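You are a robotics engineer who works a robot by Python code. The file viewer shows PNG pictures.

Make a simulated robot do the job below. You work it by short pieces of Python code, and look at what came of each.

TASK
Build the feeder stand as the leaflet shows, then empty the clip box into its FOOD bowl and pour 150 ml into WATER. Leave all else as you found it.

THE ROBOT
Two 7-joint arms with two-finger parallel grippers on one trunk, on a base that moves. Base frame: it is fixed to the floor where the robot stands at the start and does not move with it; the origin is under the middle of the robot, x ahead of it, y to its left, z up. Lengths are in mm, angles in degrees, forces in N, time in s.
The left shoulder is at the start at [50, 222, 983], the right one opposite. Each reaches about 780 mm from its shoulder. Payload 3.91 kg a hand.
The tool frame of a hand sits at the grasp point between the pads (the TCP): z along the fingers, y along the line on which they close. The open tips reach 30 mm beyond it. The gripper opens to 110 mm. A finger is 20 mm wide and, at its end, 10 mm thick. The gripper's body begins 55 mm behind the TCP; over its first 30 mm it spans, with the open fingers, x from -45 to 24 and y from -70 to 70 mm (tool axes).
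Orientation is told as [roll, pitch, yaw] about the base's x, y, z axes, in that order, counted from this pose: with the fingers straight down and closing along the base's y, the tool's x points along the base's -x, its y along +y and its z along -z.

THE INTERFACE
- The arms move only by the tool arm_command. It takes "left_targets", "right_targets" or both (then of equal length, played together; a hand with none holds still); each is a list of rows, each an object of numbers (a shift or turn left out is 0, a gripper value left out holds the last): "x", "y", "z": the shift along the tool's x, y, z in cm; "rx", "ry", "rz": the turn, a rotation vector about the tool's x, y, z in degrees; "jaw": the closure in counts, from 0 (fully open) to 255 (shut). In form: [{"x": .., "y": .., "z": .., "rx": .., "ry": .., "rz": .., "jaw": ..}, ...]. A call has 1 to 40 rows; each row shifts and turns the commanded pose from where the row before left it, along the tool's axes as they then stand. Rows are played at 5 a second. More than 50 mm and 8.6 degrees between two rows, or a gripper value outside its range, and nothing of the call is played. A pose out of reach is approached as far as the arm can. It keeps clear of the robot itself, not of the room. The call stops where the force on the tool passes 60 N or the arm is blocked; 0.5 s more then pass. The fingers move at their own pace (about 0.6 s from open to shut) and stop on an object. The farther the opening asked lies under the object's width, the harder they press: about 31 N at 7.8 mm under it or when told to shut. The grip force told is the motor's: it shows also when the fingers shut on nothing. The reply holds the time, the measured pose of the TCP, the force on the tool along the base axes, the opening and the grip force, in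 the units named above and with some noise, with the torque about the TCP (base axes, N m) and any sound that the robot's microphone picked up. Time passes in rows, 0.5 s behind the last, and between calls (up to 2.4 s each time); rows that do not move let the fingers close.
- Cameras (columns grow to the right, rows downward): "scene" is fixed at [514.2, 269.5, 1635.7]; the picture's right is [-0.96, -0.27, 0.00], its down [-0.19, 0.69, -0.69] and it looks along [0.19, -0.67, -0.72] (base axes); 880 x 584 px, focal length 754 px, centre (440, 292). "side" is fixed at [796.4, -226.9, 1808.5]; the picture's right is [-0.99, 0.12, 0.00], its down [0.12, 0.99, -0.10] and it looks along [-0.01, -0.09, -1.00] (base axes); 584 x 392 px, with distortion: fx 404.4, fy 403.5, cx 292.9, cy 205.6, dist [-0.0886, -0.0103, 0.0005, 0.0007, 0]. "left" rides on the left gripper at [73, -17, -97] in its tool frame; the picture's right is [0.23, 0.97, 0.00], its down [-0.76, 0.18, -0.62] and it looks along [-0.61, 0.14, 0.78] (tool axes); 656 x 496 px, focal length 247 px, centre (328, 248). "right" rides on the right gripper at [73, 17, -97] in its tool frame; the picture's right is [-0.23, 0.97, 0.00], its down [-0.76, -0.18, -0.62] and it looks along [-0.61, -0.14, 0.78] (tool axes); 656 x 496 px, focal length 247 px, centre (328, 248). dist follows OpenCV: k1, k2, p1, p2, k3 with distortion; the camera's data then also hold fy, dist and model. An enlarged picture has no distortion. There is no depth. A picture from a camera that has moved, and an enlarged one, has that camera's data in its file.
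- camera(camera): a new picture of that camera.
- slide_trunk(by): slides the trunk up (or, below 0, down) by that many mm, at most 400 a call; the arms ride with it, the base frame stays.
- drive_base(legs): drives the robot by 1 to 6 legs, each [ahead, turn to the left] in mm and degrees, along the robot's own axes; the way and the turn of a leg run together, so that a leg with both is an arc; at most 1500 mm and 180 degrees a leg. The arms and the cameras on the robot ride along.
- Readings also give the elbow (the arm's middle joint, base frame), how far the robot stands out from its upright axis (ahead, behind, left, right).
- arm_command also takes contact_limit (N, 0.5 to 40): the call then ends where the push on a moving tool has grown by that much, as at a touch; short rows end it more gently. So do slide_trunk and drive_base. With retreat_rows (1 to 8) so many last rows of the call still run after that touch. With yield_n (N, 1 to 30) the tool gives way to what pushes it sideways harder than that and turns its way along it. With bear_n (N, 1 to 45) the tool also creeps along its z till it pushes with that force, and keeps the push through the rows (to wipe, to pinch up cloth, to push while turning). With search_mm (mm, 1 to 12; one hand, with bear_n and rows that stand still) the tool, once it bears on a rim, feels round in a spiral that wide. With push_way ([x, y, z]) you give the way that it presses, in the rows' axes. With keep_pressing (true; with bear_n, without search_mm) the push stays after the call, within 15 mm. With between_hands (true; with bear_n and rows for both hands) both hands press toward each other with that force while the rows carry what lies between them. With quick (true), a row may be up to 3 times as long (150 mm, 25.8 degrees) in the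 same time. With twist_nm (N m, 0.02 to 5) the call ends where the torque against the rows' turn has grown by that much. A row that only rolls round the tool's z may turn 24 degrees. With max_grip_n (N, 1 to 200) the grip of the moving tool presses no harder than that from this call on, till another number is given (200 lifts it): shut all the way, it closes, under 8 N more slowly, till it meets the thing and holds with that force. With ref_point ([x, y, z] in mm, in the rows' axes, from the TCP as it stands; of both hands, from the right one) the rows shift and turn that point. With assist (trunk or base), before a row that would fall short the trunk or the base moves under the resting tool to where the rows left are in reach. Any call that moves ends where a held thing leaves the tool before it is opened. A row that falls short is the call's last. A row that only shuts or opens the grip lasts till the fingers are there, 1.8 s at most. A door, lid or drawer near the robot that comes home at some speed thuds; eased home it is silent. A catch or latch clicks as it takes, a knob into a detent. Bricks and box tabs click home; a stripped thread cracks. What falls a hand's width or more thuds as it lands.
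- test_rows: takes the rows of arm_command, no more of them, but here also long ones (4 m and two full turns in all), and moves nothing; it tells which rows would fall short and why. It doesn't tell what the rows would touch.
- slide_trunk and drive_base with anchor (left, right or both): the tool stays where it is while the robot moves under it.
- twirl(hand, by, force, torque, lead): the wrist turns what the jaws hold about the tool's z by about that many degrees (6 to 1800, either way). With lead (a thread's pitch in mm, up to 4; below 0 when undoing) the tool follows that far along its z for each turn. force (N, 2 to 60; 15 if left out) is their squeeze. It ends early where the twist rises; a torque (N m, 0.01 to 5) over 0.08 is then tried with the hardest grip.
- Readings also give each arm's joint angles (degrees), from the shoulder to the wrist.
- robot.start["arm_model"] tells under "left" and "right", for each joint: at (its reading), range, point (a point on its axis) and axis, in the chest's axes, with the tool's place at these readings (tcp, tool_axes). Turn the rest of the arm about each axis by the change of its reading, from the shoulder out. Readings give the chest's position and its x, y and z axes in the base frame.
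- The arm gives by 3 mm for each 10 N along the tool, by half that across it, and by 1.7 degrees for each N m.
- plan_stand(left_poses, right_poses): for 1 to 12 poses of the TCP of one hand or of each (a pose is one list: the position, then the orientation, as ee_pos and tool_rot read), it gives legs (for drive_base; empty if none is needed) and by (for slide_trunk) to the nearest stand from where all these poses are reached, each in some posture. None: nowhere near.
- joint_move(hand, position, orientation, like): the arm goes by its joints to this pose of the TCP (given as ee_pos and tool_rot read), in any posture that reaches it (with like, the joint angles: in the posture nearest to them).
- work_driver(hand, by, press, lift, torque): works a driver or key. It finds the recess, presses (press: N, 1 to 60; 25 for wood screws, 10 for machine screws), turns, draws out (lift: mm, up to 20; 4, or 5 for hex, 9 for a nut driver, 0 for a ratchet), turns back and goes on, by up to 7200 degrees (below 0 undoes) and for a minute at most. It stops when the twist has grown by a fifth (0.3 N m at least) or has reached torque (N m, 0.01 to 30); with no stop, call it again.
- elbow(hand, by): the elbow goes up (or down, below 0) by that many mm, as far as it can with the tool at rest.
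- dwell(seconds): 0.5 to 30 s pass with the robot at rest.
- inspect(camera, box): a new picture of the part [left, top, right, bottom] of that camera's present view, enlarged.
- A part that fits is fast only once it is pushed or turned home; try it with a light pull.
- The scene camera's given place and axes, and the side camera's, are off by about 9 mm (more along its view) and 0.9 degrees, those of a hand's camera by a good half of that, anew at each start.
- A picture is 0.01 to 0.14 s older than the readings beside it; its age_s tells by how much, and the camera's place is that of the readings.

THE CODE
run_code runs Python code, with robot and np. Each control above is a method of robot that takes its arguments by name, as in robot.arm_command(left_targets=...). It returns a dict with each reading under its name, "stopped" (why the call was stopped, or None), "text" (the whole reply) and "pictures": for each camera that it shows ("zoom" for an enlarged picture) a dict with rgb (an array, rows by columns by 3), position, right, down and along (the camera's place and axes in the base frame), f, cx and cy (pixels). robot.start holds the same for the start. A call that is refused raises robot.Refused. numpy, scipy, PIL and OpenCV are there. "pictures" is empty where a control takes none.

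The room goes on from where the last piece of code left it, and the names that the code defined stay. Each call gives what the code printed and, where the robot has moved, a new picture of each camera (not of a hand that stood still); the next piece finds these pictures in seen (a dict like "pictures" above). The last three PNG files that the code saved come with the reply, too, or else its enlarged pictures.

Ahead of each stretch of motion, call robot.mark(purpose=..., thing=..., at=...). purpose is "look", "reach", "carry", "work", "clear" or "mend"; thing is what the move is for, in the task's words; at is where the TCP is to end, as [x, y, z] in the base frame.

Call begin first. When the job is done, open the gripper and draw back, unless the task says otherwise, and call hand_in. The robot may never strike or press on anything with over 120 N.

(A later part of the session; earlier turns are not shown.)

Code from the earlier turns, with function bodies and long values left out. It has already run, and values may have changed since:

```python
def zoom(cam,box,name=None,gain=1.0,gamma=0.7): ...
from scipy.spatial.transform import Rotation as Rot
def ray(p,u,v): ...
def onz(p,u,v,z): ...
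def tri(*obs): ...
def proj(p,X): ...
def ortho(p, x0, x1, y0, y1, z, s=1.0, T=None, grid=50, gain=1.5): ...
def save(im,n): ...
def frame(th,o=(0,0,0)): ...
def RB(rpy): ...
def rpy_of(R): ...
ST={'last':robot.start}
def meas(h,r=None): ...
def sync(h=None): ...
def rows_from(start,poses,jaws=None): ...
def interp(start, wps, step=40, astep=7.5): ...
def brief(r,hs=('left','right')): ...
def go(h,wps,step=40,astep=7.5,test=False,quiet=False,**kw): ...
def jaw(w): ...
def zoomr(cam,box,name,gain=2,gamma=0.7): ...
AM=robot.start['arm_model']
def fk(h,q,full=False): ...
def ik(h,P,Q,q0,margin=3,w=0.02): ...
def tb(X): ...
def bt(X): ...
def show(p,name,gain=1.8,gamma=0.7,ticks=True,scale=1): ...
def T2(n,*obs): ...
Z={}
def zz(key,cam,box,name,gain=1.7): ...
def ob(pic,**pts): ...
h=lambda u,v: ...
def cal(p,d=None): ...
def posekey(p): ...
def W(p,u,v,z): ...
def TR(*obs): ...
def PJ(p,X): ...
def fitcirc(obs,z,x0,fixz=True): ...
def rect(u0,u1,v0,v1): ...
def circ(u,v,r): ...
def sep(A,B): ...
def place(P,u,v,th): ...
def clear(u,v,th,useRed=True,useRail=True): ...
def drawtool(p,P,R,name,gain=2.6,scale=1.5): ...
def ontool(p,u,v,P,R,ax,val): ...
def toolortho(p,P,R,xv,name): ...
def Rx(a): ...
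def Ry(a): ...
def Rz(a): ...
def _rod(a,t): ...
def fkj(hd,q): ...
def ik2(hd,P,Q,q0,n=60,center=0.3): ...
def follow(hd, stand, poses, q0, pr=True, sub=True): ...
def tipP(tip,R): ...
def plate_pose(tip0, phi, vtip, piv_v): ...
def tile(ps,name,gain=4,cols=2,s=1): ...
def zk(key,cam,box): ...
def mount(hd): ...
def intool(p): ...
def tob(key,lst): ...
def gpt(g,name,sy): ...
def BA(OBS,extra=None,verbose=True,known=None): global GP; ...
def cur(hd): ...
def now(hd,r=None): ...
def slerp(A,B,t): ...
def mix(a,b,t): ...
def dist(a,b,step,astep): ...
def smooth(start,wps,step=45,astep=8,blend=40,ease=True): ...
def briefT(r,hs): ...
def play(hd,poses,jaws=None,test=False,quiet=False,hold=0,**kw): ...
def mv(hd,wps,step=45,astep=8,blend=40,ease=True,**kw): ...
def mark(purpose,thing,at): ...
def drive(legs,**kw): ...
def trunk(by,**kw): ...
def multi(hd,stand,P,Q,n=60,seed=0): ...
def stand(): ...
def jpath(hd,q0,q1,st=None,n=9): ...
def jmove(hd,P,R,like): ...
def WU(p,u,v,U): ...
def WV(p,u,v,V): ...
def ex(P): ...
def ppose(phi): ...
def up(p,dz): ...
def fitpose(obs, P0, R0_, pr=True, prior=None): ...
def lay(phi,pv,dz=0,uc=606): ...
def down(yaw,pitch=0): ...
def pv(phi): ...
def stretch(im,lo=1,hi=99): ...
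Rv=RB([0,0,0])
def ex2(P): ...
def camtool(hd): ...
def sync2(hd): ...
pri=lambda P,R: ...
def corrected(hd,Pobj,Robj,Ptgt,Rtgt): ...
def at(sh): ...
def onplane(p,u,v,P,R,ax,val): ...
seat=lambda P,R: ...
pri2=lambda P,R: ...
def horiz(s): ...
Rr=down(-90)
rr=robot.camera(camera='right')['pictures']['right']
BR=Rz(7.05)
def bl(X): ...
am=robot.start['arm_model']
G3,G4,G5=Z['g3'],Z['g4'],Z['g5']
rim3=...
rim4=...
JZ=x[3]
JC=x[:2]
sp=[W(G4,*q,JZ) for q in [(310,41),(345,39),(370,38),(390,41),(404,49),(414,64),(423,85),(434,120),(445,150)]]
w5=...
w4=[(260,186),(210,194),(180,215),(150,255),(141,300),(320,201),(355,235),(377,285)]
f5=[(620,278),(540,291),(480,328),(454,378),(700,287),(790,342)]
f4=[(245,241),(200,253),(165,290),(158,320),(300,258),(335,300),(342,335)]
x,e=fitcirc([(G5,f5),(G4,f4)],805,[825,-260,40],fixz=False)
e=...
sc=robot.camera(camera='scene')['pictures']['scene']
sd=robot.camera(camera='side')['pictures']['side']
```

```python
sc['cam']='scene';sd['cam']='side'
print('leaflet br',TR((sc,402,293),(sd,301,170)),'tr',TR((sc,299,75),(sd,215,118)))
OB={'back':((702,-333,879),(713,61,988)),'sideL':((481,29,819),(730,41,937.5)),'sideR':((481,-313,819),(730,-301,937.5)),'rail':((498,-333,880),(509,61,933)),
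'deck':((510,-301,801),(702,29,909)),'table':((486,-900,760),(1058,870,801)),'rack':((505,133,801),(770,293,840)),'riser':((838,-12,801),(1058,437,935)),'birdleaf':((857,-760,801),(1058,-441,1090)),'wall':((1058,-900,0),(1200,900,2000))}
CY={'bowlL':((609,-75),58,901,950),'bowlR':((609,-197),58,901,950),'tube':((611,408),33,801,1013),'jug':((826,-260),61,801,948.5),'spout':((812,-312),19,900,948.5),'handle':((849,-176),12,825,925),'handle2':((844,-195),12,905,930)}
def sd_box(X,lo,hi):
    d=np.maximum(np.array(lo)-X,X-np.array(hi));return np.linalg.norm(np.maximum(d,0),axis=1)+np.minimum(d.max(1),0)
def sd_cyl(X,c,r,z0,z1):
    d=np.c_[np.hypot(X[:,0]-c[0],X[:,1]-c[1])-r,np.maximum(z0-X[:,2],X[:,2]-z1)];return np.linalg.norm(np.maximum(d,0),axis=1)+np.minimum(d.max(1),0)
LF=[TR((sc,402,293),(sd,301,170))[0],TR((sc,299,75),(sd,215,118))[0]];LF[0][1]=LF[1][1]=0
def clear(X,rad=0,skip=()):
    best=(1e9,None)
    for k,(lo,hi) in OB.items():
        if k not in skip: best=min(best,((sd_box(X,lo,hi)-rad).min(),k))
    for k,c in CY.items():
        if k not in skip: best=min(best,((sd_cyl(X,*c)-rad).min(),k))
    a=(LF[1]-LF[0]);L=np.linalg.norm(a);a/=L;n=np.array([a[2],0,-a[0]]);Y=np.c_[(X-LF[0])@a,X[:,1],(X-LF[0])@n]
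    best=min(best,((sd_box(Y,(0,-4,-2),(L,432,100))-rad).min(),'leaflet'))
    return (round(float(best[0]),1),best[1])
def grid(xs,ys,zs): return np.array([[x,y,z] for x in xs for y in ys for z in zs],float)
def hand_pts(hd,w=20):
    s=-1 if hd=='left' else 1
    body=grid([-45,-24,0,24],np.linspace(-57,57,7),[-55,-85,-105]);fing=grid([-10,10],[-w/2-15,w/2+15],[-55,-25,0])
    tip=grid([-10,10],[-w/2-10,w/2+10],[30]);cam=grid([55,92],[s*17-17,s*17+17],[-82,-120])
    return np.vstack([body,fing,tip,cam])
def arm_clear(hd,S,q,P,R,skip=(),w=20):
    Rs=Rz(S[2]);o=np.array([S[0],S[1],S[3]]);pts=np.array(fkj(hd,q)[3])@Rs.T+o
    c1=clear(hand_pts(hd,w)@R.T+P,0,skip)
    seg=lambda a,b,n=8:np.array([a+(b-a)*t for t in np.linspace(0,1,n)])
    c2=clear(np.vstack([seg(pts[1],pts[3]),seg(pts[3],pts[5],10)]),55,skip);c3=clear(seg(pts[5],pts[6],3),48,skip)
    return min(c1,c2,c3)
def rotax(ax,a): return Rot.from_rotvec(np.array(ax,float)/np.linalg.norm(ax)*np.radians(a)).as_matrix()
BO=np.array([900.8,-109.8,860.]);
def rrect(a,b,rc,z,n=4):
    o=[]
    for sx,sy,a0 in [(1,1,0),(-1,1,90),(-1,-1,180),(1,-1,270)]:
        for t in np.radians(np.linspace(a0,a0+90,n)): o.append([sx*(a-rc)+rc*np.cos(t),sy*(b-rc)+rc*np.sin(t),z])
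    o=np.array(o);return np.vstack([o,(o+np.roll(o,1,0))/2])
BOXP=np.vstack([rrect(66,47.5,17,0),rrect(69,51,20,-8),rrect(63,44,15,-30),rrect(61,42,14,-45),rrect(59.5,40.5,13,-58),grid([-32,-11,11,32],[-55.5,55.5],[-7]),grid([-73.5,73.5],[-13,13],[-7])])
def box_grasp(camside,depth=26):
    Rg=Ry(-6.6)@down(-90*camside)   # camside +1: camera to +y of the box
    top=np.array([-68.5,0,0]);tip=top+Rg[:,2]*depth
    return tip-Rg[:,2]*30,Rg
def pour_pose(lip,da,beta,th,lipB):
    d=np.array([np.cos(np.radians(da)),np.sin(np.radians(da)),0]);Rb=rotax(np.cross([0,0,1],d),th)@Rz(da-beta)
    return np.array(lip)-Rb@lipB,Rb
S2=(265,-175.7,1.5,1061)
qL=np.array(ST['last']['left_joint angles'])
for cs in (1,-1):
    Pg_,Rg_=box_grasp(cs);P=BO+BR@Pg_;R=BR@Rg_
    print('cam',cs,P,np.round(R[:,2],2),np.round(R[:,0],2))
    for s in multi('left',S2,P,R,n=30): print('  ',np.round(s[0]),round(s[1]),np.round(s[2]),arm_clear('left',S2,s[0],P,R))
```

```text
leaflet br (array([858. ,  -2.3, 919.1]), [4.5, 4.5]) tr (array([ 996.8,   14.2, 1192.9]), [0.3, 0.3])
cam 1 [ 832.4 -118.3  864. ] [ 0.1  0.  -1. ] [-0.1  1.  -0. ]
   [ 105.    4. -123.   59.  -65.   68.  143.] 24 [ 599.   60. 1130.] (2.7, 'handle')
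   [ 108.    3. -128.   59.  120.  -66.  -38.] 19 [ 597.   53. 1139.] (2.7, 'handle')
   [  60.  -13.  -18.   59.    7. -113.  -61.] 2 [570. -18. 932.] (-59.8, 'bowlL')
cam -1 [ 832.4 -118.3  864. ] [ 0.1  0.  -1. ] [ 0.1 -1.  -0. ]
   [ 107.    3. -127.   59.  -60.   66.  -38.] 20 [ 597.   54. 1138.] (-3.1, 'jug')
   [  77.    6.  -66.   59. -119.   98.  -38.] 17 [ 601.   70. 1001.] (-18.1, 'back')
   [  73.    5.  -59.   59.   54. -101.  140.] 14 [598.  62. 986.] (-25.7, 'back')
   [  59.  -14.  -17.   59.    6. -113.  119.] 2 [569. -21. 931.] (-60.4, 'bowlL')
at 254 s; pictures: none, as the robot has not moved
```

```python
G2=Z['g2'];G1=Z['g1']
print('handle bottom',TR((G5,300,520),(G2,184,352)), 'attach',TR((G5,463,68),(G2,236,226)))
for r_ in (85,90,95):
    c=np.array([826.2+r_*np.cos(np.radians(75)),-259.9+r_*np.sin(np.radians(75))])
    print(r_,[np.round(PJ(G5,np.r_[c,z])[0]) for z in (825,900,920)],[np.round(PJ(G2,np.r_[c,z])[0]) for z in (825,900,920)])
LF=[np.array([850,0,925.]),np.array([997,0,1193.])]
Pg_,Rg_=box_grasp(1,24);Pg_=Pg_+[0,4,0]
def tool_of(Ob,Rb): return Ob+Rb@Pg_,Rb@Rg_
qg=np.array([108.,3,-128,59,120,-66,-38])
for beta in (45,-45):
  lipB=np.array([59.8,41.3*np.sign(beta),0])
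  for da in (45,68,90,112,135,160,180):
    dv=np.array([np.cos(np.radians(da)),np.sin(np.radians(da)),0])
    poses=[tool_of(BO,BR),tool_of(BO+[0,0,200],BR)];bp=[]
    for th,back,z in [(0,15,1030),(30,15,1010),(60,18,985),(80,15,972),(100,12,970),(115,8,975),(130,5,980)]:
        Ob,Rb=pour_pose(np.array([609,-75,z])-dv*back,da,beta,th,lipB);poses.append(tool_of(Ob,Rb));bp.append(clear(BOXP@Rb.T+Ob))
    o=follow('left',S2,poses,qg,pr=False)
    print(beta,da,'e',[round(x[1]) for x in o],'m',[round(x[2]) for x in o],'arm',min(arm_clear('left',S2,x[0],*p) for x,p in zip(o[1:],poses[1:])),'box',min(bp),'qend',np.round(o[-1][0]))
```

```text
handle bottom (array([ 850.1, -173.5,  829.4]), [1.0, 1.0]) attach (array([ 844.4, -212.6,  931.3]), [0.2, 0.2])
85 [array([315., 530.]), array([330., 263.]), array([335., 187.])] [array([190., 348.]), array([202., 304.]), array([205., 290.])]
90 [array([295., 539.]), array([310., 272.]), array([314., 196.])] [array([186., 355.]), array([197., 311.]), array([200., 298.])]
95 [array([275., 548.]), array([289., 281.]), array([293., 205.])] [array([181., 361.]), array([191., 318.]), array([195., 305.])]
45 45 e [0, 0, 0, 0, 0, 0, 0, 0, 0] m [25, 21, 12, 18, 8, 5, 8, 9, 10] arm (-42.3, 'rack') box (13.1, 'bowlL') qend [  29.   12.    4.   94.  154. -100.   12.]
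45 68 e [0, 0, 0, 0, 0, 0, 0, 0, 0] m [25, 21, 24, 19, 16, 7, 11, 12, 13] arm (-24.1, 'rack') box (11.8, 'bowlR') qend [ 12.  21.   9. 115. 151. -80.  -1.]
45 90 e [0, 0, 0, 0, 0, 0, 0, 0, 0] m [25, 21, 28, 24, 9, 3, 3, 6, 10] arm (21.3, 'sideL') box (11.7, 'bowlR') qend [ -7.  25.  14. 134. 147. -59. -14.]
45 112 e [0, 0, 0, 0, 0, 30, 56, 51, 30] m [25, 21, 23, 30, 6, 0, 0, 0, 0] arm (-6.4, 'rail') box (8.9, 'back') qend [-23.  38.   6. 144. 162. -35. -55.]
45 135 e [0, 0, 0, 0, 0, 45, 108, 104, 78] m [25, 21, 21, 29, 8, 0, 0, 0, 0] arm (-45.5, 'sideL') box (-2.3, 'back') qend [  32.   60.  -84.  144. -108.  -59.  172.]
45 160 e [0, 0, 0, 0, 0, 10, 61, 65, 43] m [25, 21, 22, 29, 16, 0, 0, 0, 0] arm (-28.2, 'table') box (-3.8, 'back') qend [ 19.  23. -84. 144. -98. -68. 119.]
45 180 e [0, 0, 0, 0, 0, 0, 44, 98, 154] m [25, 21, 22, 29, 20, 4, 0, 0, 0] arm (21.1, 'back') box (-4.1, 'back') qend [ 143.    6. -116.  144.   22. -115.  172.]
-45 45 e [0, 0, 0, 0, 0, 0, 0, 0, 0] m [25, 21, 24, 18, 13, 12, 11, 7, 5] arm (-56.7, 'back') box (13.1, 'bowlL') qend [  50.    4.  -13.   60.  153. -110.   84.]
-45 68 e [0, 0, 0, 0, 0, 0, 0, 0, 0] m [25, 21, 21, 22, 17, 14, 13, 14, 14] arm (-44.0, 'rack') box (11.8, 'bowlR') qend [ 38.  14.  -7.  81. 150. -92.  77.]
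-45 90 e [0, 0, 0, 0, 0, 0, 0, 0, 0] m [25, 21, 20, 26, 23, 16, 12, 14, 16] arm (-34.8, 'rack') box (11.7, 'bowlR') qend [ 23.  24.  -1. 101. 148. -72.  69.]
-45 112 e [0, 0, 0, 0, 0, 0, 0, 0, 0] m [25, 21, 23, 31, 34, 24, 13, 16, 19] arm (1.6, 'rack') box (-4.7, 'back') qend [  5.  30.   8. 121. 145. -51.  62.]
-45 135 e [0, 0, 0, 0, 0, 0, 0, 2, 0] m [25, 21, 23, 28, 18, 4, 1, 0, 3] arm (18.6, 'sideL') box (5.1, 'back') qend [-27.  70.   7. 141.  53.  35. 144.]
-45 160 e [0, 0, 66, 95, 0, 18, 78, 84, 60] m [25, 21, 0, 0, 7, 0, 0, 0, 0] arm (-31.0, 'rail') box (-1.1, 'back') qend [   8.   76.  -49.  144. -102.  -60.  -91.]
-45 180 e [0, 0, 6, 0, 0, 40, 106, 106, 76] m [25, 21, 0, 8, 10, 0, 0, 0, 0] arm (-16.9, 'rail') box (-4.1, 'back') qend [  -2.   38.  -55.  144. -108.  -59. -134.]
at 254 s; pictures: none, as the robot has not moved
```

```python
CY['handle']=((850,-174),11,825,922);CY['handle2']=((845,-195),12,905,938)
def box_grasp(camside,gam,depth=26,dy=0):
    Rg=Ry(-6.6)@Rx(-gam)@down(-90*camside)
    top=np.array([-68.5,dy,0]);tip=top+Rg[:,2]*depth
    return tip-Rg[:,2]*30,Rg
import time,itertools
t0=time.time();res=[]
for cs,gam in [(-1,25),(-1,32),(1,10)]:
  Pg_,Rg_=box_grasp(cs,gam,28,8)
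  for S in [(250,-176,1.5,1061),(250,-176,1.5,1160)]:
    P,R=tool_of(BO,BR);sols=[s for s in multi('left',S,P,R,n=16) if s[2][2]>1090 and s[0][5]<0]
    if not sols: print('none',cs,gam,S);continue
    q0=sols[0][0];print(cs,gam,S,np.round(R[:,2],2),np.round(q0),arm_clear('left',S,q0,P,R))
    for beta in (-45,):
      lipB=np.array([59.8,41.3*np.sign(beta),0])
      for da in (70,90,110):
        dv=np.array([np.cos(np.radians(da)),np.sin(np.radians(da)),0])
        poses=[tool_of(BO,BR),tool_of(BO+[0,0,200],BR)];bp=[]
        for th,back,z in [(20,15,1040),(40,15,1015),(60,18,990),(80,15,972),(100,12,970),(115,8,972),(130,5,975)]:
            Ob,Rb=pour_pose(np.array([609,-75,z])-dv*back,da,beta,th,lipB);poses.append(tool_of(Ob,Rb));bp.append(clear(BOXP@Rb.T+Ob))
        o=follow('left',S,poses,q0,pr=False)
        print('   ',beta,da,'e',round(max(x[1] for x in o)),'m',[round(x[2]) for x in o],'arm',min(arm_clear('left',S,x[0],*p) for x,p in zip(o[1:],poses[1:])),'box',min(bp),'qend',np.round(o[-1][0]),'el',np.round(o[-1][3]))
print(time.time()-t0)
```

```text
none -1 25 (250, -176, 1.5, 1061)
none -1 25 (250, -176, 1.5, 1160)
none -1 32 (250, -176, 1.5, 1061)
none -1 32 (250, -176, 1.5, 1160)
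none 1 10 (250, -176, 1.5, 1061)
none 1 10 (250, -176, 1.5, 1160)
9.466435432434082
at 254 s; pictures: none, as the robot has not moved
```

```python
for cs,gam in [(-1,28)]:
  Pg_,Rg_=box_grasp(cs,gam,28,8)
  P,R=tool_of(BO,BR);print(P,np.round(R,2))
  for S in [(250,-176,1.5,1061),(280,-176,1.5,1150)]:
    for s in multi('left',S,P,R,n=40): print(S,np.round(s[0]),round(s[1]),np.round(s[2]),arm_clear('left',S,s[0],P,R))
print(AM['right']['range'])
```

```text
[ 831.5 -109.4  861.8] [[ 0.1 -1.   0.2]
 [-0.9 -0.1 -0.5]
 [ 0.5 -0.1 -0.9]]
(250, -176, 1.5, 1061) [ 81.  23. -80.  66. -85.  68. -46.] 46 [ 571.  151. 1020.] (-18.3, 'back')
(250, -176, 1.5, 1061) [ 74.  21. -67.  66.  84. -75. 134.] 38 [568. 142. 991.] (-31.1, 'back')
(250, -176, 1.5, 1061) [  61.   11.  -37.   66. -121.   90.  -52.] 25 [558.  97. 931.] (-46.2, 'back')
(250, -176, 1.5, 1061) [ 58.   7. -30.  66.  52. -94. 126.] 21 [555.  80. 920.] (-47.6, 'back')
(250, -176, 1.5, 1061) [ 106.   17. -128.   66.  -39.   46.  -60.] 19 [ 574.  125. 1128.] (5.4, 'riser')
(280, -176, 1.5, 1150) [ 71.  25. -82.  72. -92.  59. -45.] 48 [ 584.  164. 1062.] (-0.8, 'back')
(280, -176, 1.5, 1150) [ 70.  25. -81.  72.  87. -59. 135.] 37 [ 584.  164. 1060.] (-1.7, 'back')
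(280, -176, 1.5, 1150) [  44.    7.  -28.   72. -134.   89.  -57.] 26 [544.  81. 951.] (-40.2, 'back')
(280, -176, 1.5, 1150) [ 44.   6. -26.  72.  44. -90. 122.] 25 [542.  76. 948.] (-41.2, 'back')
(280, -176, 1.5, 1150) [  99.   17. -132.   72.  -42.   33.  -60.] 15 [ 609.  129. 1181.] (5.4, 'riser')
[[-66.0, 170.0], [-23.0, 147.0], [-147.0, 147.0], [2.0, 144.0], [-164.0, 164.0], [-115.0, 115.0], [-172.0, 172.0]]
at 254 s; pictures: none, as the robot has not moved
```

```python
t0=time.time()
def cand(cs,gam,beta,da,S,pr=False,thend=128):
    global Pg_,Rg_
    Pg_,Rg_=box_grasp(cs,gam,28 if gam>15 else 24,6)
    lipB=np.array([59.8,41.3*np.sign(beta),0]);dv=np.array([np.cos(np.radians(da)),np.sin(np.radians(da)),0])
    pre=[(np.array([S[0]+334,-136,1010.]),Rr)]
    if cs<0: pre+=[(np.array([S[0]+400,-60,1050.]),down(0))]
    poses=pre+[tool_of(BO+[0,0,170],BR),tool_of(BO,BR),tool_of(BO+[0,0,200],BR)];bp=[]
    for th,back,z in [(20,15,1040),(40,15,1015),(60,18,990),(80,15,972),(100,12,970),(115,8,972),(thend,5,975)]:
        Ob,Rb=pour_pose(np.array([609,-75,z])-dv*back,da,beta,th,lipB);poses.append(tool_of(Ob,Rb));bp.append(clear(BOXP@Rb.T+Ob))
    o=follow('left',S,poses,qL,pr=pr);n=len(pre)
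    ac=[arm_clear('left',S,x[0],*p) for x,p in zip(o,poses)]
    print(cs,gam,beta,da,S,'e',round(max(x[1] for x in o[n:])),'m',[round(x[2]) for x in o[n:]],'grasp',ac[n+1],'pour',min(ac[n+2:]),'box',min(bp),'qend',np.round(o[-1][0]),'el',np.round(o[-1][3]))
for S in [(250,-176,1.5,1061),(265,-176,1.5,1170)]:
    for cs,gam,beta,da in [(1,0,45,80),(1,0,45,92),(1,0,-45,125),(1,10,-45,115),(-1,28,-45,75),(-1,28,-45,90),(-1,28,-45,105)]:
        cand(cs,gam,beta,da,S)
print(time.time()-t0)
```

```text
1 0 45 80 (250, -176, 1.5, 1061) e 0 m [21, 29, 17, 30, 22, 15, 12, 12, 15, 16] grasp (7.6, 'handle') pour (8.2, 'rack') box (16.3, 'bowlL') qend [  4.  26.  10. 123. 148. -69. -10.] el [330. 181. 797.]
1 0 45 92 (250, -176, 1.5, 1061) e 0 m [21, 29, 17, 34, 22, 12, 5, 4, 7, 11] grasp (7.6, 'handle') pour (21.8, 'sideL') box (16.3, 'bowlL') qend [ -6.  28.  12. 133. 146. -56. -17.] el [282. 191. 800.]
1 0 -45 125 (250, -176, 1.5, 1061) e 0 m [21, 29, 17, 31, 37, 32, 18, 11, 11, 14] grasp (7.6, 'handle') pour (24.0, 'sideL') box (12.5, 'back') qend [ -3.  33.  10. 130. 142. -37.  58.] el [296. 212. 812.]
1 10 -45 115 (250, -176, 1.5, 1061) e 0 m [27, 36, 23, 31, 38, 35, 22, 15, 14, 16] grasp (20.3, 'handle') pour (33.0, 'sideL') box (16.3, 'bowlL') qend [  1.  42.   7. 128. 143. -35.  65.] el [312. 251. 843.]
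-1 28 -45 75 (250, -176, 1.5, 1061) e 368 m [29, 33, 34, 0, 0, 0, 0, 0, 0, 0] grasp (6.7, 'riser') pour (-62.7, 'deck') box (16.3, 'bowlL') qend [  9.  44. -35. 118. 164. -37. 172.] el [340. 247. 844.]
-1 28 -45 90 (250, -176, 1.5, 1061) e 410 m [29, 33, 34, 0, 0, 0, 0, 0, 0, 0] grasp (6.7, 'riser') pour (-55.1, 'sideL') box (16.3, 'bowlL') qend [ -6.  37. -27. 138. 164.  -9. 172.] el [282. 220. 818.]
-1 28 -45 105 (250, -176, 1.5, 1061) e 498 m [29, 33, 34, 0, 0, 0, 0, 0, 0, 0] grasp (6.7, 'riser') pour (-27.0, 'sideL') box (16.3, 'bowlL') qend [ 133.  136. -147.  144.  164.  -19.  172.] el [150. 259. 908.]
1 0 45 80 (265, -176, 1.5, 1170) e 0 m [31, 29, 29, 16, 8, 4, 7, 11, 13, 13] grasp (7.6, 'handle') pour (22.4, 'rail') box (16.3, 'bowlL') qend [ -9.  27.   4. 114. 151. -81. -31.] el [285. 185. 907.]
1 0 45 92 (265, -176, 1.5, 1170) e 1 m [31, 29, 29, 20, 9, 0, 0, 6, 14, 15] grasp (7.6, 'handle') pour (21.8, 'sideL') box (16.3, 'bowlL') qend [-19.  26.   7. 123. 149. -71. -39.] el [236. 179. 912.]
1 0 -45 125 (265, -176, 1.5, 1170) e 0 m [31, 29, 29, 34, 30, 21, 13, 12, 17, 20] grasp (7.6, 'handle') pour (24.0, 'sideL') box (12.5, 'back') qend [-15.  22.  10. 121. 144. -55.  40.] el [253. 160. 899.]
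1 10 -45 115 (265, -176, 1.5, 1170) e 0 m [38, 36, 36, 36, 32, 23, 14, 13, 17, 19] grasp (20.3, 'handle') pour (33.0, 'sideL') box (16.3, 'bowlL') qend [-12.  32.   6. 120. 145. -50.  46.] el [270. 205. 920.]
-1 28 -45 75 (265, -176, 1.5, 1170) e 314 m [35, 34, 38, 0, 0, 0, 0, 0, 0, 0] grasp (6.7, 'riser') pour (-21.3, 'sideL') box (16.3, 'bowlL') qend [ 13.  49. -42. 100. 164. -58. 172.] el [365. 265. 974.]
-1 28 -45 90 (265, -176, 1.5, 1170) e 354 m [35, 34, 38, 0, 0, 0, 0, 0, 0, 0] grasp (6.7, 'riser') pour (-39.9, 'sideL') box (16.3, 'bowlL') qend [-10.  45. -24. 120. 164. -35. 172.] el [284. 251. 953.]
-1 28 -45 105 (265, -176, 1.5, 1170) e 395 m [35, 34, 38, 0, 0, 0, 0, 0, 0, 0] grasp (6.7, 'riser') pour (-19.3, 'rail') box (16.3, 'bowlL') qend [-23.  39. -15. 133. 164. -19. 172.] el [230. 228. 946.]
10.444953680038452
at 254 s; pictures: none, as the robot has not moved
```

```python
JO=np.array([826.2,-259.9,948.3]);JR=Rz(-105)
def circ(r,z,n=24): a=np.linspace(0,2*np.pi,n,endpoint=False);return np.c_[r*np.cos(a),r*np.sin(a),np.full(n,z)]
JUGP=np.vstack([circ(60-0.073*h,-h) for h in (0,25,50,75,100,125,147)]+[np.array([[71,0,0],[65,0,-15],[-96,0,-45],[-96,0,-122],[-80,0,-15]])])
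JLIP=np.array([70.5,0,0])
def jug_grasp(phi=206,depth=45):
    # closing axis radial, tool along the wall, camera toward the robot
    Rg=Rz(phi)@Ry(4.2)@down(-90)
    top=Rz(phi)@np.array([58.6,0,0]);tip=top+Rg[:,2]*depth
    return tip-Rg[:,2]*30,Rg
Pj_,Rj_=jug_grasp()
def jtool(Ob,Rb): return Ob+Rb@Pj_,Rb@Rj_
print(jtool(JO,JR)[0],np.round(jtool(JO,JR)[1],2))
qRb=np.array([119,4,-114,83,122,-75,70.])
for S in [(255,-176,1.5,1061),(265,-176,1.5,1061),(265,-176,1.5,1130)]:
  for da in (-100,-85,-70):
    dv=np.array([np.cos(np.radians(da)),np.sin(np.radians(da)),0])
    poses=[(np.array([700,-300,1080.]),Rv),jtool(JO+[0,0,100],JR),jtool(JO,JR),jtool(JO+[0,0,205],JR)];bp=[]
    for th,back,z in [(15,15,1150),(40,15,1075),(55,15,1028),(65,15,1004),(72,15,990),(80,15,980)]:
        Ob,Rb=pour_pose(np.array([609,-197,z])-dv*back,da,0,th,JLIP);poses.append(jtool(Ob,Rb));bp.append(clear(JUGP@Rb.T+Ob,skip=('jug','spout','handle','handle2')))
    o=follow('right',S,poses,qRb,pr=False)
    ac=[arm_clear('right',S,x[0],*p,skip=('jug','spout','handle','handle2')) for x,p in zip(o,poses)]
    print(S,da,'e',[round(x[1]) for x in o],'m',[round(x[2]) for x in o],'grasp',ac[2],'pour',min(ac[3:]),'jug',min(bp),'q',np.round(o[2][0]),np.round(o[-1][0]),'el',np.round(o[-1][3]))
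```

```text
[ 815.2 -203.5  933.3] [[-1.  -0.2  0. ]
 [-0.2  1.  -0.1]
 [ 0.  -0.1 -1. ]]
(255, -176, 1.5, 1061) -100 e [0, 0, 0, 18, 0, 0, 0, 0, 0, 0] m [21, 17, 25, 0, 20, 35, 29, 20, 15, 10] grasp (25.0, 'back') pour (100.9, 'bowlR') jug (11.1, 'bowlL') q [ 108.    2. -114.   51.  115.  -86.   34.] [ 123.   49. -106.  134.   85.   -7.   92.] el [ 495. -604. 1171.]
(255, -176, 1.5, 1061) -85 e [0, 0, 0, 18, 0, 0, 0, 0, 0, 0] m [21, 17, 25, 0, 23, 30, 31, 24, 20, 17] grasp (25.0, 'back') pour (100.9, 'bowlR') jug (11.1, 'bowlL') q [ 108.    2. -114.   51.  115.  -86.   34.] [ 94.  50. -76. 127. 130. -28.  36.] el [ 522. -606. 1081.]
(255, -176, 1.5, 1061) -70 e [0, 0, 0, 18, 0, 0, 0, 0, 0, 0] m [21, 17, 25, 0, 21, 25, 27, 27, 26, 24] grasp (25.0, 'back') pour (100.9, 'bowlR') jug (11.1, 'bowlL') q [ 108.    2. -114.   51.  115.  -86.   34.] [ 81.  45. -63. 119. 140. -48.  21.] el [ 539. -587. 1035.]
(265, -176, 1.5, 1061) -100 e [0, 0, 0, 11, 0, 0, 0, 0, 0, 0] m [21, 18, 27, 2, 21, 39, 28, 19, 13, 8] grasp (25.0, 'back') pour (100.9, 'bowlR') jug (11.1, 'bowlL') q [ 109.    4. -114.   55.  115.  -85.   37.] [ 119.   50. -101.  136.   78.  -11.   98.] el [ 508. -607. 1159.]
(265, -176, 1.5, 1061) -85 e [0, 0, 0, 11, 0, 0, 0, 0, 0, 0] m [21, 18, 27, 2, 24, 34, 29, 22, 18, 15] grasp (25.0, 'back') pour (100.9, 'bowlR') jug (11.1, 'bowlL') q [ 109.    4. -114.   55.  115.  -85.   37.] [ 94.  50. -75. 129. 127. -28.  40.] el [ 531. -608. 1079.]
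(265, -176, 1.5, 1061) -70 e [0, 0, 0, 11, 0, 0, 0, 0, 0, 0] m [21, 18, 27, 2, 24, 29, 30, 26, 24, 23] grasp (25.0, 'back') pour (100.9, 'bowlR') jug (11.1, 'bowlL') q [ 109.    4. -114.   55.  115.  -85.   37.] [ 80.  45. -61. 121. 138. -47.  24.] el [ 548. -588. 1031.]
(265, -176, 1.5, 1130) -100 e [0, 0, 0, 0, 0, 0, 0, 0, 0, 0] m [30, 26, 27, 12, 24, 35, 20, 13, 9, 6] grasp (25.0, 'back') pour (100.9, 'bowlR') jug (11.1, 'bowlL') q [ 101.    4. -115.   57.  110.  -80.   39.] [ 99.  51. -96. 138.  50. -14. 110.] el [ 527. -610. 1160.]
(265, -176, 1.5, 1130) -85 e [0, 0, 0, 0, 0, 0, 0, 0, 0, 0] m [30, 26, 27, 12, 26, 33, 22, 17, 14, 12] grasp (25.0, 'back') pour (100.9, 'bowlR') jug (11.1, 'bowlL') q [ 101.    4. -115.   57.  110.  -80.   39.] [ 84.  52. -81. 132. 122. -23.  32.] el [ 526. -613. 1114.]
(265, -176, 1.5, 1130) -70 e [0, 0, 0, 0, 0, 0, 0, 0, 0, 0] m [30, 26, 27, 12, 29, 32, 24, 21, 20, 20] grasp (25.0, 'back') pour (100.9, 'bowlR') jug (11.1, 'bowlL') q [ 101.    4. -115.   57.  110.  -80.   39.] [ 73.  47. -67. 124. 136. -43.  13.] el [ 534. -598. 1073.]
at 254 s; pictures: none, as the robot has not moved
```

```python
mark('clear','front rail',(590,130,1040))
P0,R0=cur('left')
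r=play('left',[(P0,R0),(P0,R0)],[jaw(26),jaw(26)],quiet=True);print(r['left_grip_width'])
r=mv('left',[((504,-136.3,1030),Rr,jaw(30),45),((590,130,1040),Rz(5)@Rr,jaw(34))])
zz('h1','scene',[440,170,800,540],'a.png',1.5)
zz('h2','side',[340,40,520,270],'b.png',1.4);
```

```text
26.3
left P [ 587.   129.3 1041.4] tip [ 587.   129.3 1011.4] rpy [  0.2   0.2 -84.9] F [-0.4 -0.   0.4] T [-0.0, -0.01, 0.0] w 34.6 g 0.1 el [ 364.6  289.7 1153.1] q [120.9, 56.7, -99.2, 96.7, 108.9, -104.6, -45.6]
  stopped: None | t 257.6 | base [ 170.  -178.3 1062. ] 1.5 {}
at 258 s; pictures: scene, left, side, a.png, b.png
```

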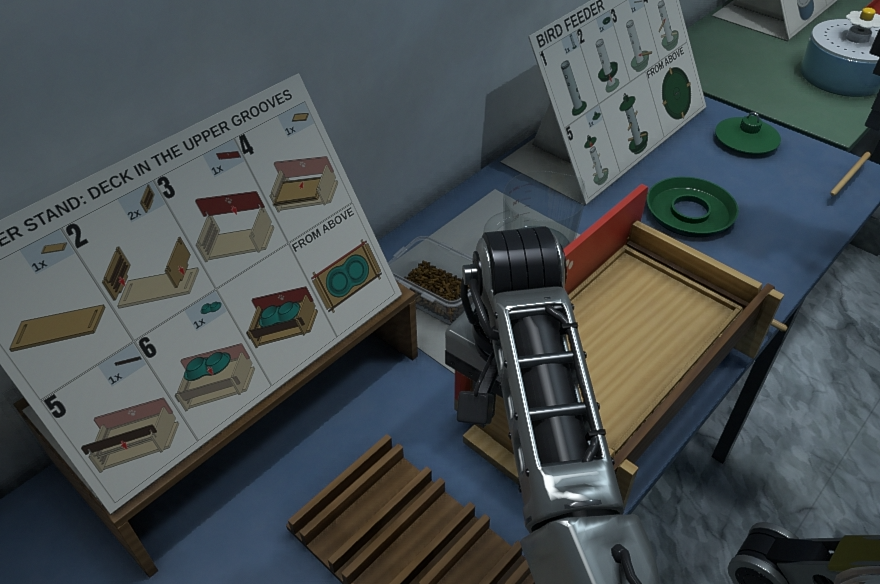

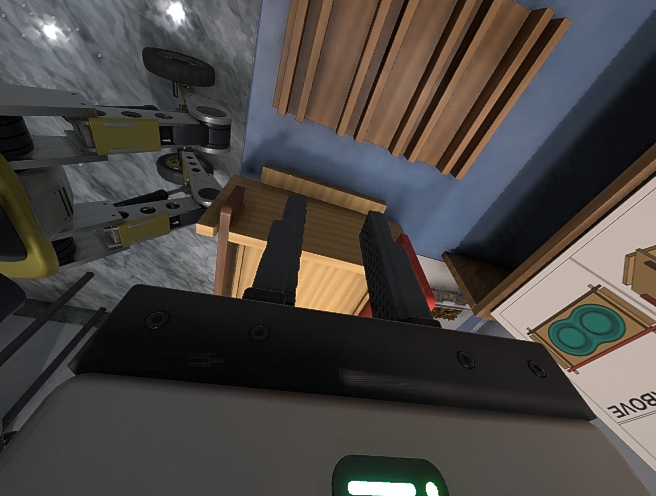

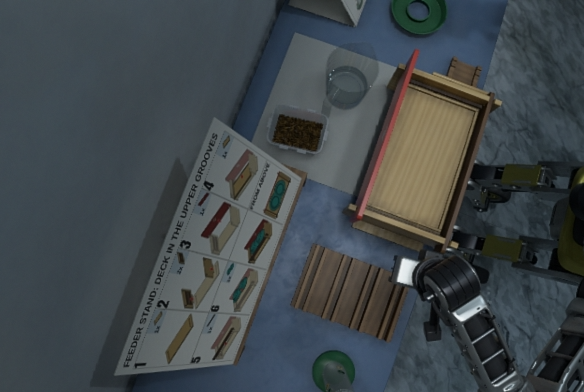

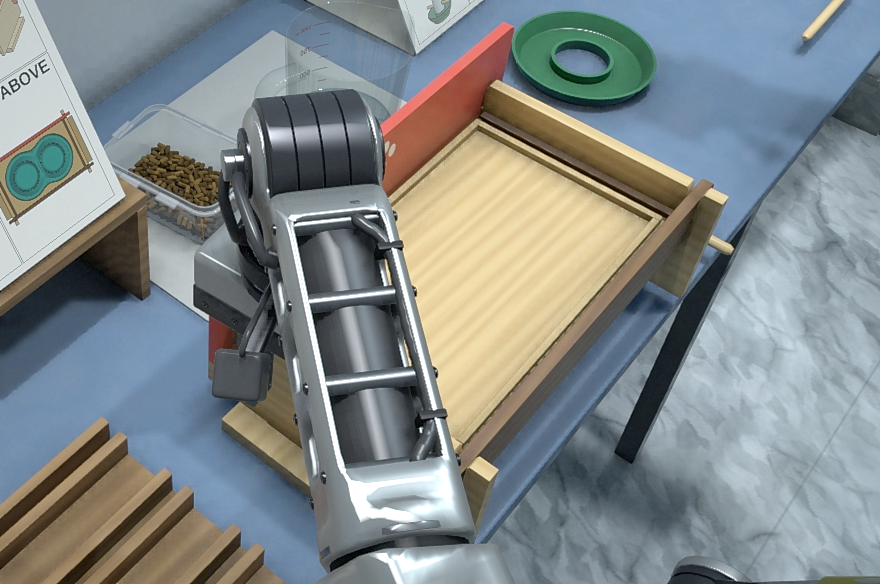

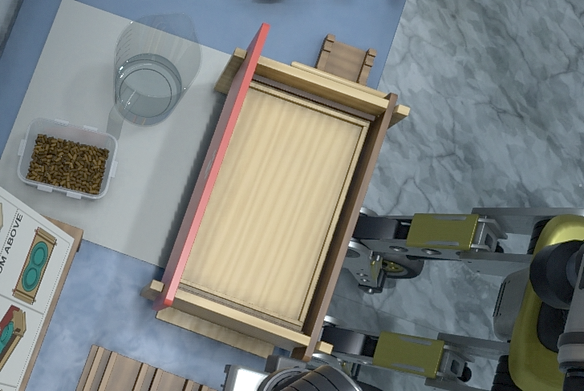

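```python
zz('l1','left',[520,270,656,380],'a.png',1.6)
zz('l2','scene',[160,280,330,420],'b.png',2.0)
zz('l3','scene',[300,230,395,320],'c.png',2.0);
```

```text
at 258 s; pictures: a.png, b.png, c.png
```

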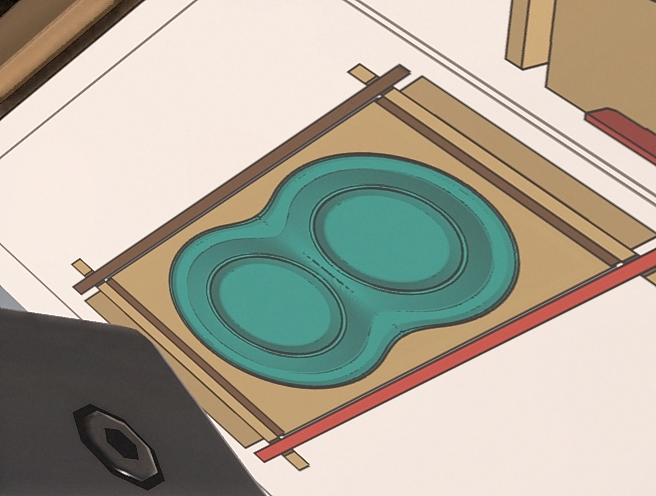

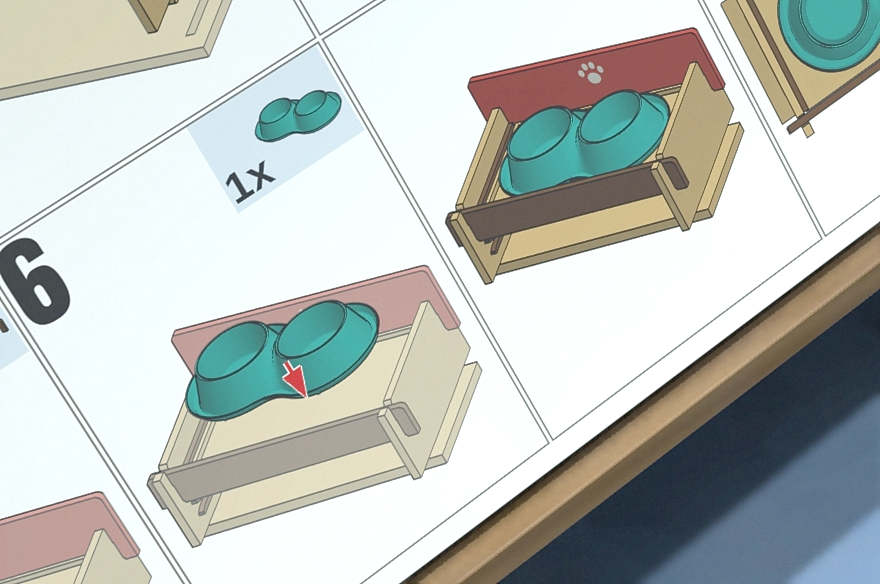

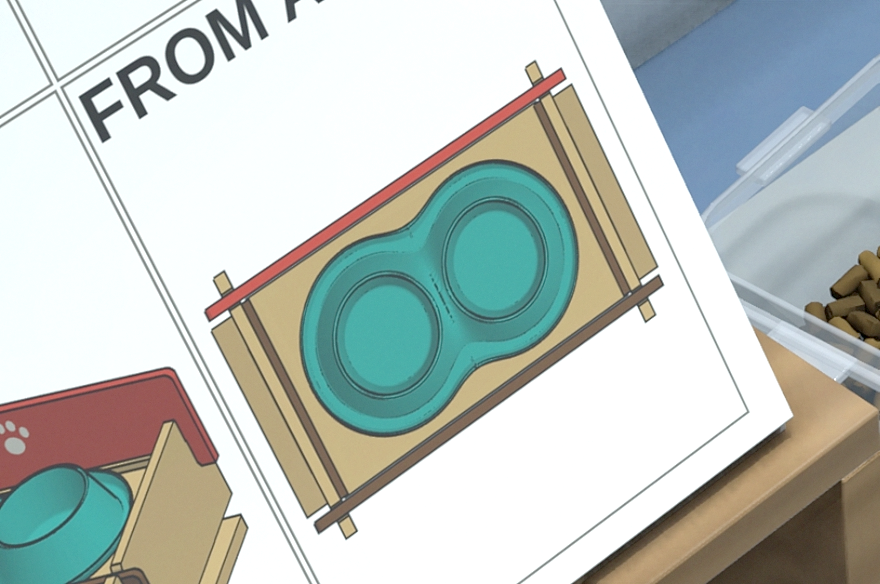

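```python
print(cur('right'))
mark('carry','double bowl',(609.5,-136,945))
wps=[((606,-136,1068),Rv,None,30),((608.5,-136,985),Rv)]
if mv('right',wps,step=40,test=True):
    r=mv('right',wps,step=40)
    print(r['right_grip_width'])
```

```text
(array([ 512.8, -600.3, 1078.7]), array([[-1., -0., -0.],
       [-0.,  1.,  0.],
       [ 0.,  0., -1.]]))
test 15 every row is in reach
right P [ 610.4 -134.8  985.1] tip [ 610.3 -134.6  955.1] rpy [0.4 0.3 0.2] F [-0.9  0.8 -0.3] T [-0.01, -0.03, 0.04] w 40.9 g 29.7 el [ 480.7 -388.4 1223.4] q [123.4, 3.6, -113.9, 78.5, 127.8, -78.8, 65.6]
  stopped: None | t 261.2 | base [ 169.9 -178.2 1061.6] 1.5 {}
40.9
at 261 s; pictures: scene, right, side
```

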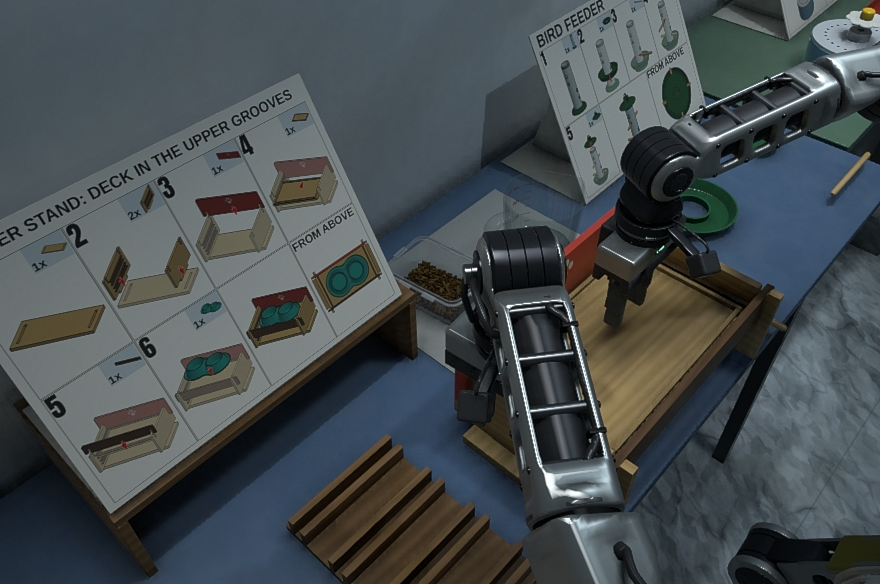

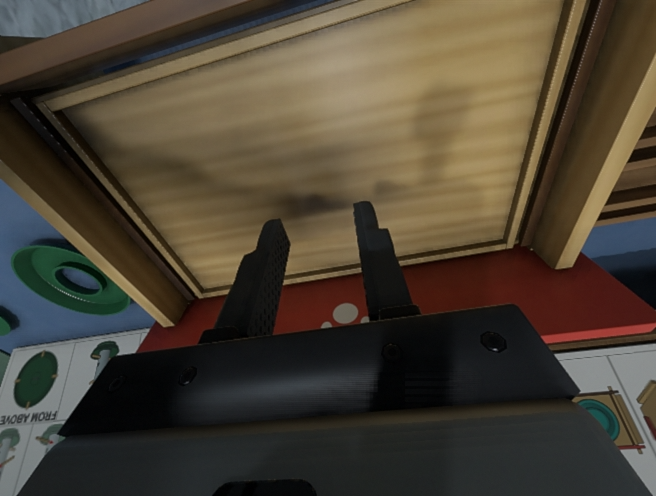

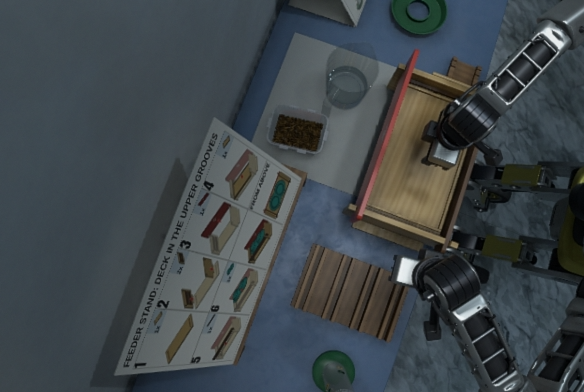

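```python
zz('m1','right',[20,70,100,130],'a.png',2.0)
zz('m2','right',[160,250,240,310],'b.png',2.0)
zz('m3','right',[470,205,550,265],'c.png',2.0);
zk('m4','scene',[590,285,660,335]);
```

```text
at 261 s; pictures: a.png, b.png, c.png
```

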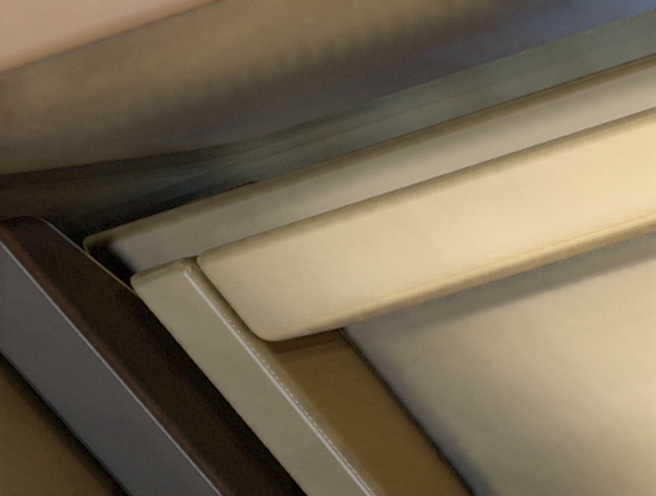

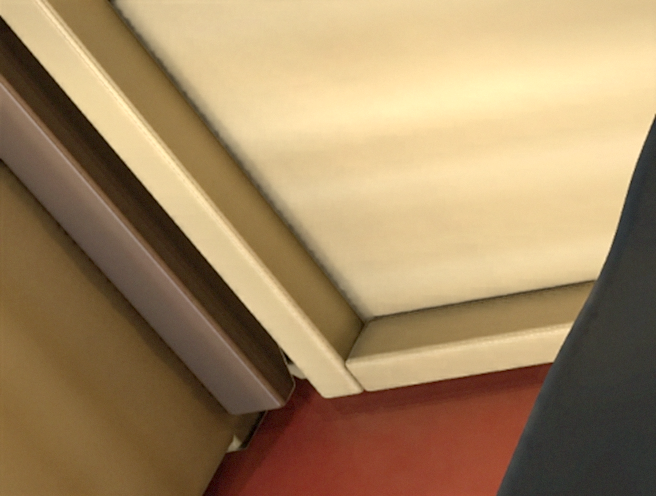

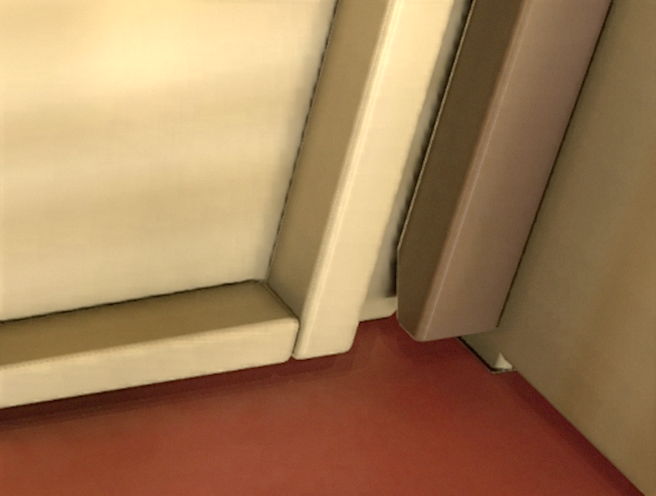

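```python
for z in (908,909,910):
    a=W(Z['m1'],266,340,z);b=W(Z['m2'],347,361,z);c=W(Z['m3'],299,320,z)
    print(z,a,b,c,'mid',(a+c)/2,'len',b[1]-c[1])
print(W(Z['m2'],365,319,901),W(Z['m3'],266,281,901))
```

```text
908 [ 522.9 -282.1  908. ] [ 695.9 -281.8  908. ] [696.9  12.6 908. ] mid [ 609.9 -134.8  908. ] len -294.37179255055906
909 [ 522.9 -281.1  909. ] [ 695.  -280.8  909. ] [696.   11.9 909. ] mid [ 609.4 -134.6  909. ] len -292.6622791809124
910 [ 523.  -280.1  910. ] [ 694.1 -279.8  910. ] [695.   11.2 910. ] mid [ 609.  -134.5  910. ] len -290.95276581126586
[ 695.7 -282.1  901. ] [697.   12.9 901. ]
at 261 s; pictures: none, as the robot has not moved
```

```python
r=mv('right',[((608.5,-136.3,940),Rv)],step=5,contact_limit=3)
print(r['right_grip_width'], r['text'][-300:])
```

```text
right P [ 609.3 -136.   946.5] tip [ 609.2 -135.8  916.5] rpy [0.4 0.3 0.2] F [-0.1 -0.   0.4] T [0.01, -0.0, -0.07] w 40.7 g 29.7 el [ 487.  -387.8 1204.1] q [120.5, 3.3, -116.7, 81.3, 125.5, -73.6, 67.1]
  stopped: stopped in row 11 (right hand): the force on the tool changed by as much as was asked; the commanded pose now lies on the row's line, as far along as the tool got | t 263.9 | base [ 169.9 -178.2 1061.2] 1.5 {}
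40.7  293.0, 525.0, 293.0]
chest position: [71.0, -234.4, 1061.2]
chest axes: [[0.9051, -0.4252, 0.0], [0.4252, 0.9051, 0.0], [0.0, 0.0, 1.0]]
stopped in row 11 (right hand): the force on the tool changed by as much as was asked; the commanded pose now lies on the row's line, as far along as the tool got
at 264 s; pictures: scene, right, side
```

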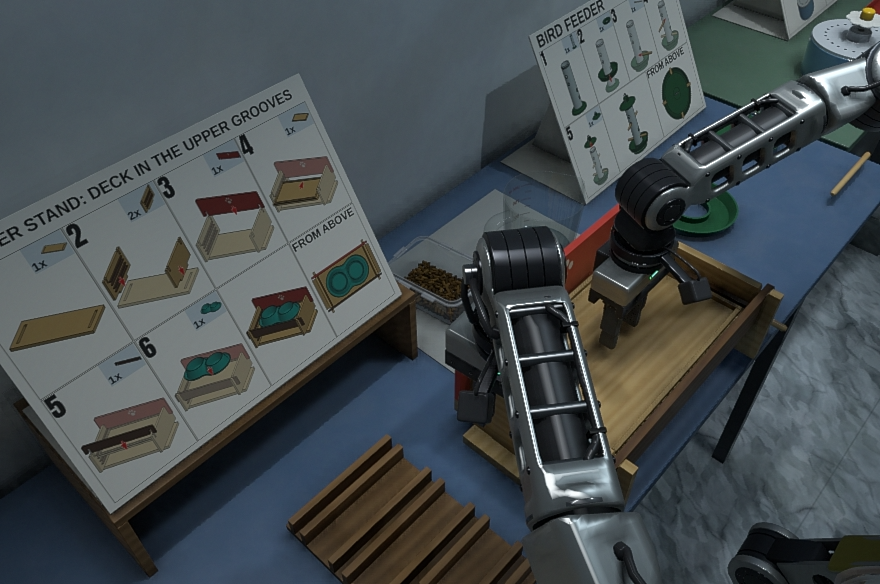

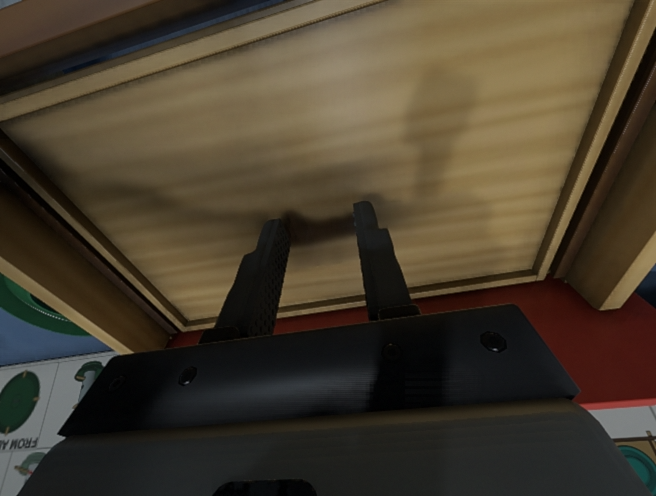

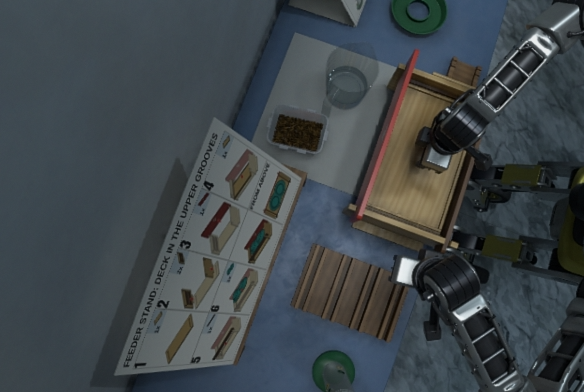

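```python
mark('work','double bowl',(609.3,-136,945))
r=robot.arm_command(right_targets=[{'z':0}]*4,bear_n=6);ST['last']=r;sync('right');briefT(r,('right',))
print({k:v for k,v in r.items() if 'mean' in k})
```

```text
right P [ 609.  -136.4  946.4] tip [ 609.  -136.2  916.4] rpy [ 0.5  0.1 -0.1] F [1.6 1.3 5.5] T [-0.06, -0.05, -0.07] w 40.4 g 29.3 el [ 488.  -389.5 1204.2] q [120.6, 3.5, -116.7, 81.6, 125.3, -73.4, 67.4]
  stopped: None | t 264.9 | base [ 169.9 -178.2 1061.3] 1.5 {}
{'left_mean force': [0.05, 0.14, 0.0], 'right_mean force': [1.71, 0.01, 4.29]}
at 265 s; pictures: scene, side
```

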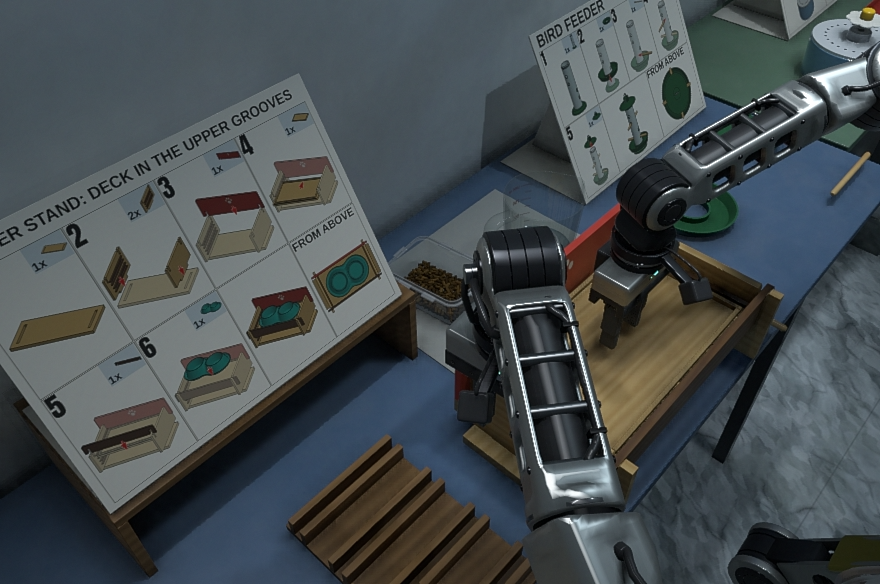

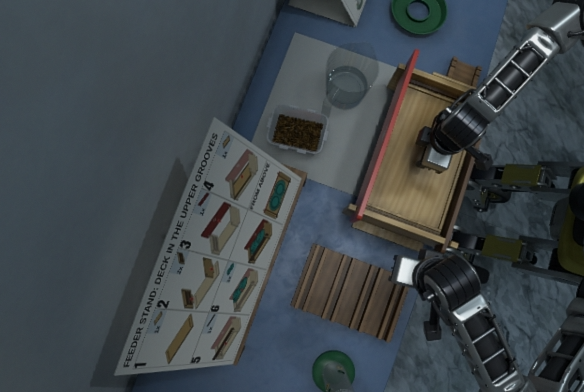

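```python
mark('clear','double bowl',(600,-470,1050))
P0=np.array([609.0,-136.3,947.0])
r=play('right',[(P0,Rv),(P0,Rv)],[jaw(58),jaw(58)],quiet=True);print(r['right_grip_width'],r['right_force'])
r=mv('right',[((609,-136.3,1055),Rv,jaw(58),40),((600,-470,1050),Rz(8)@Rv,jaw(36))])
mark('reach','clip box',(690,132,1121))
r=trunk(80)
r=drive([[100,0]])
print(stand())
```

```text
Traceback (most recent call last):
  File "code168", line 4, in <module>
    r=play('right',[(P0,Rv),(P0,Rv)],[jaw(58),jaw(58)],quiet=True);print(r['right_grip_width'],r['right_force'])
  File "code50", line 41, in play
    r=robot.arm_command(**{hd+'_targets':rows[i:i+40]},**kw);ST['last']=r
Refused: row 1 steps farther than a row can; nothing moved
at 265 s; pictures: scene, side
```

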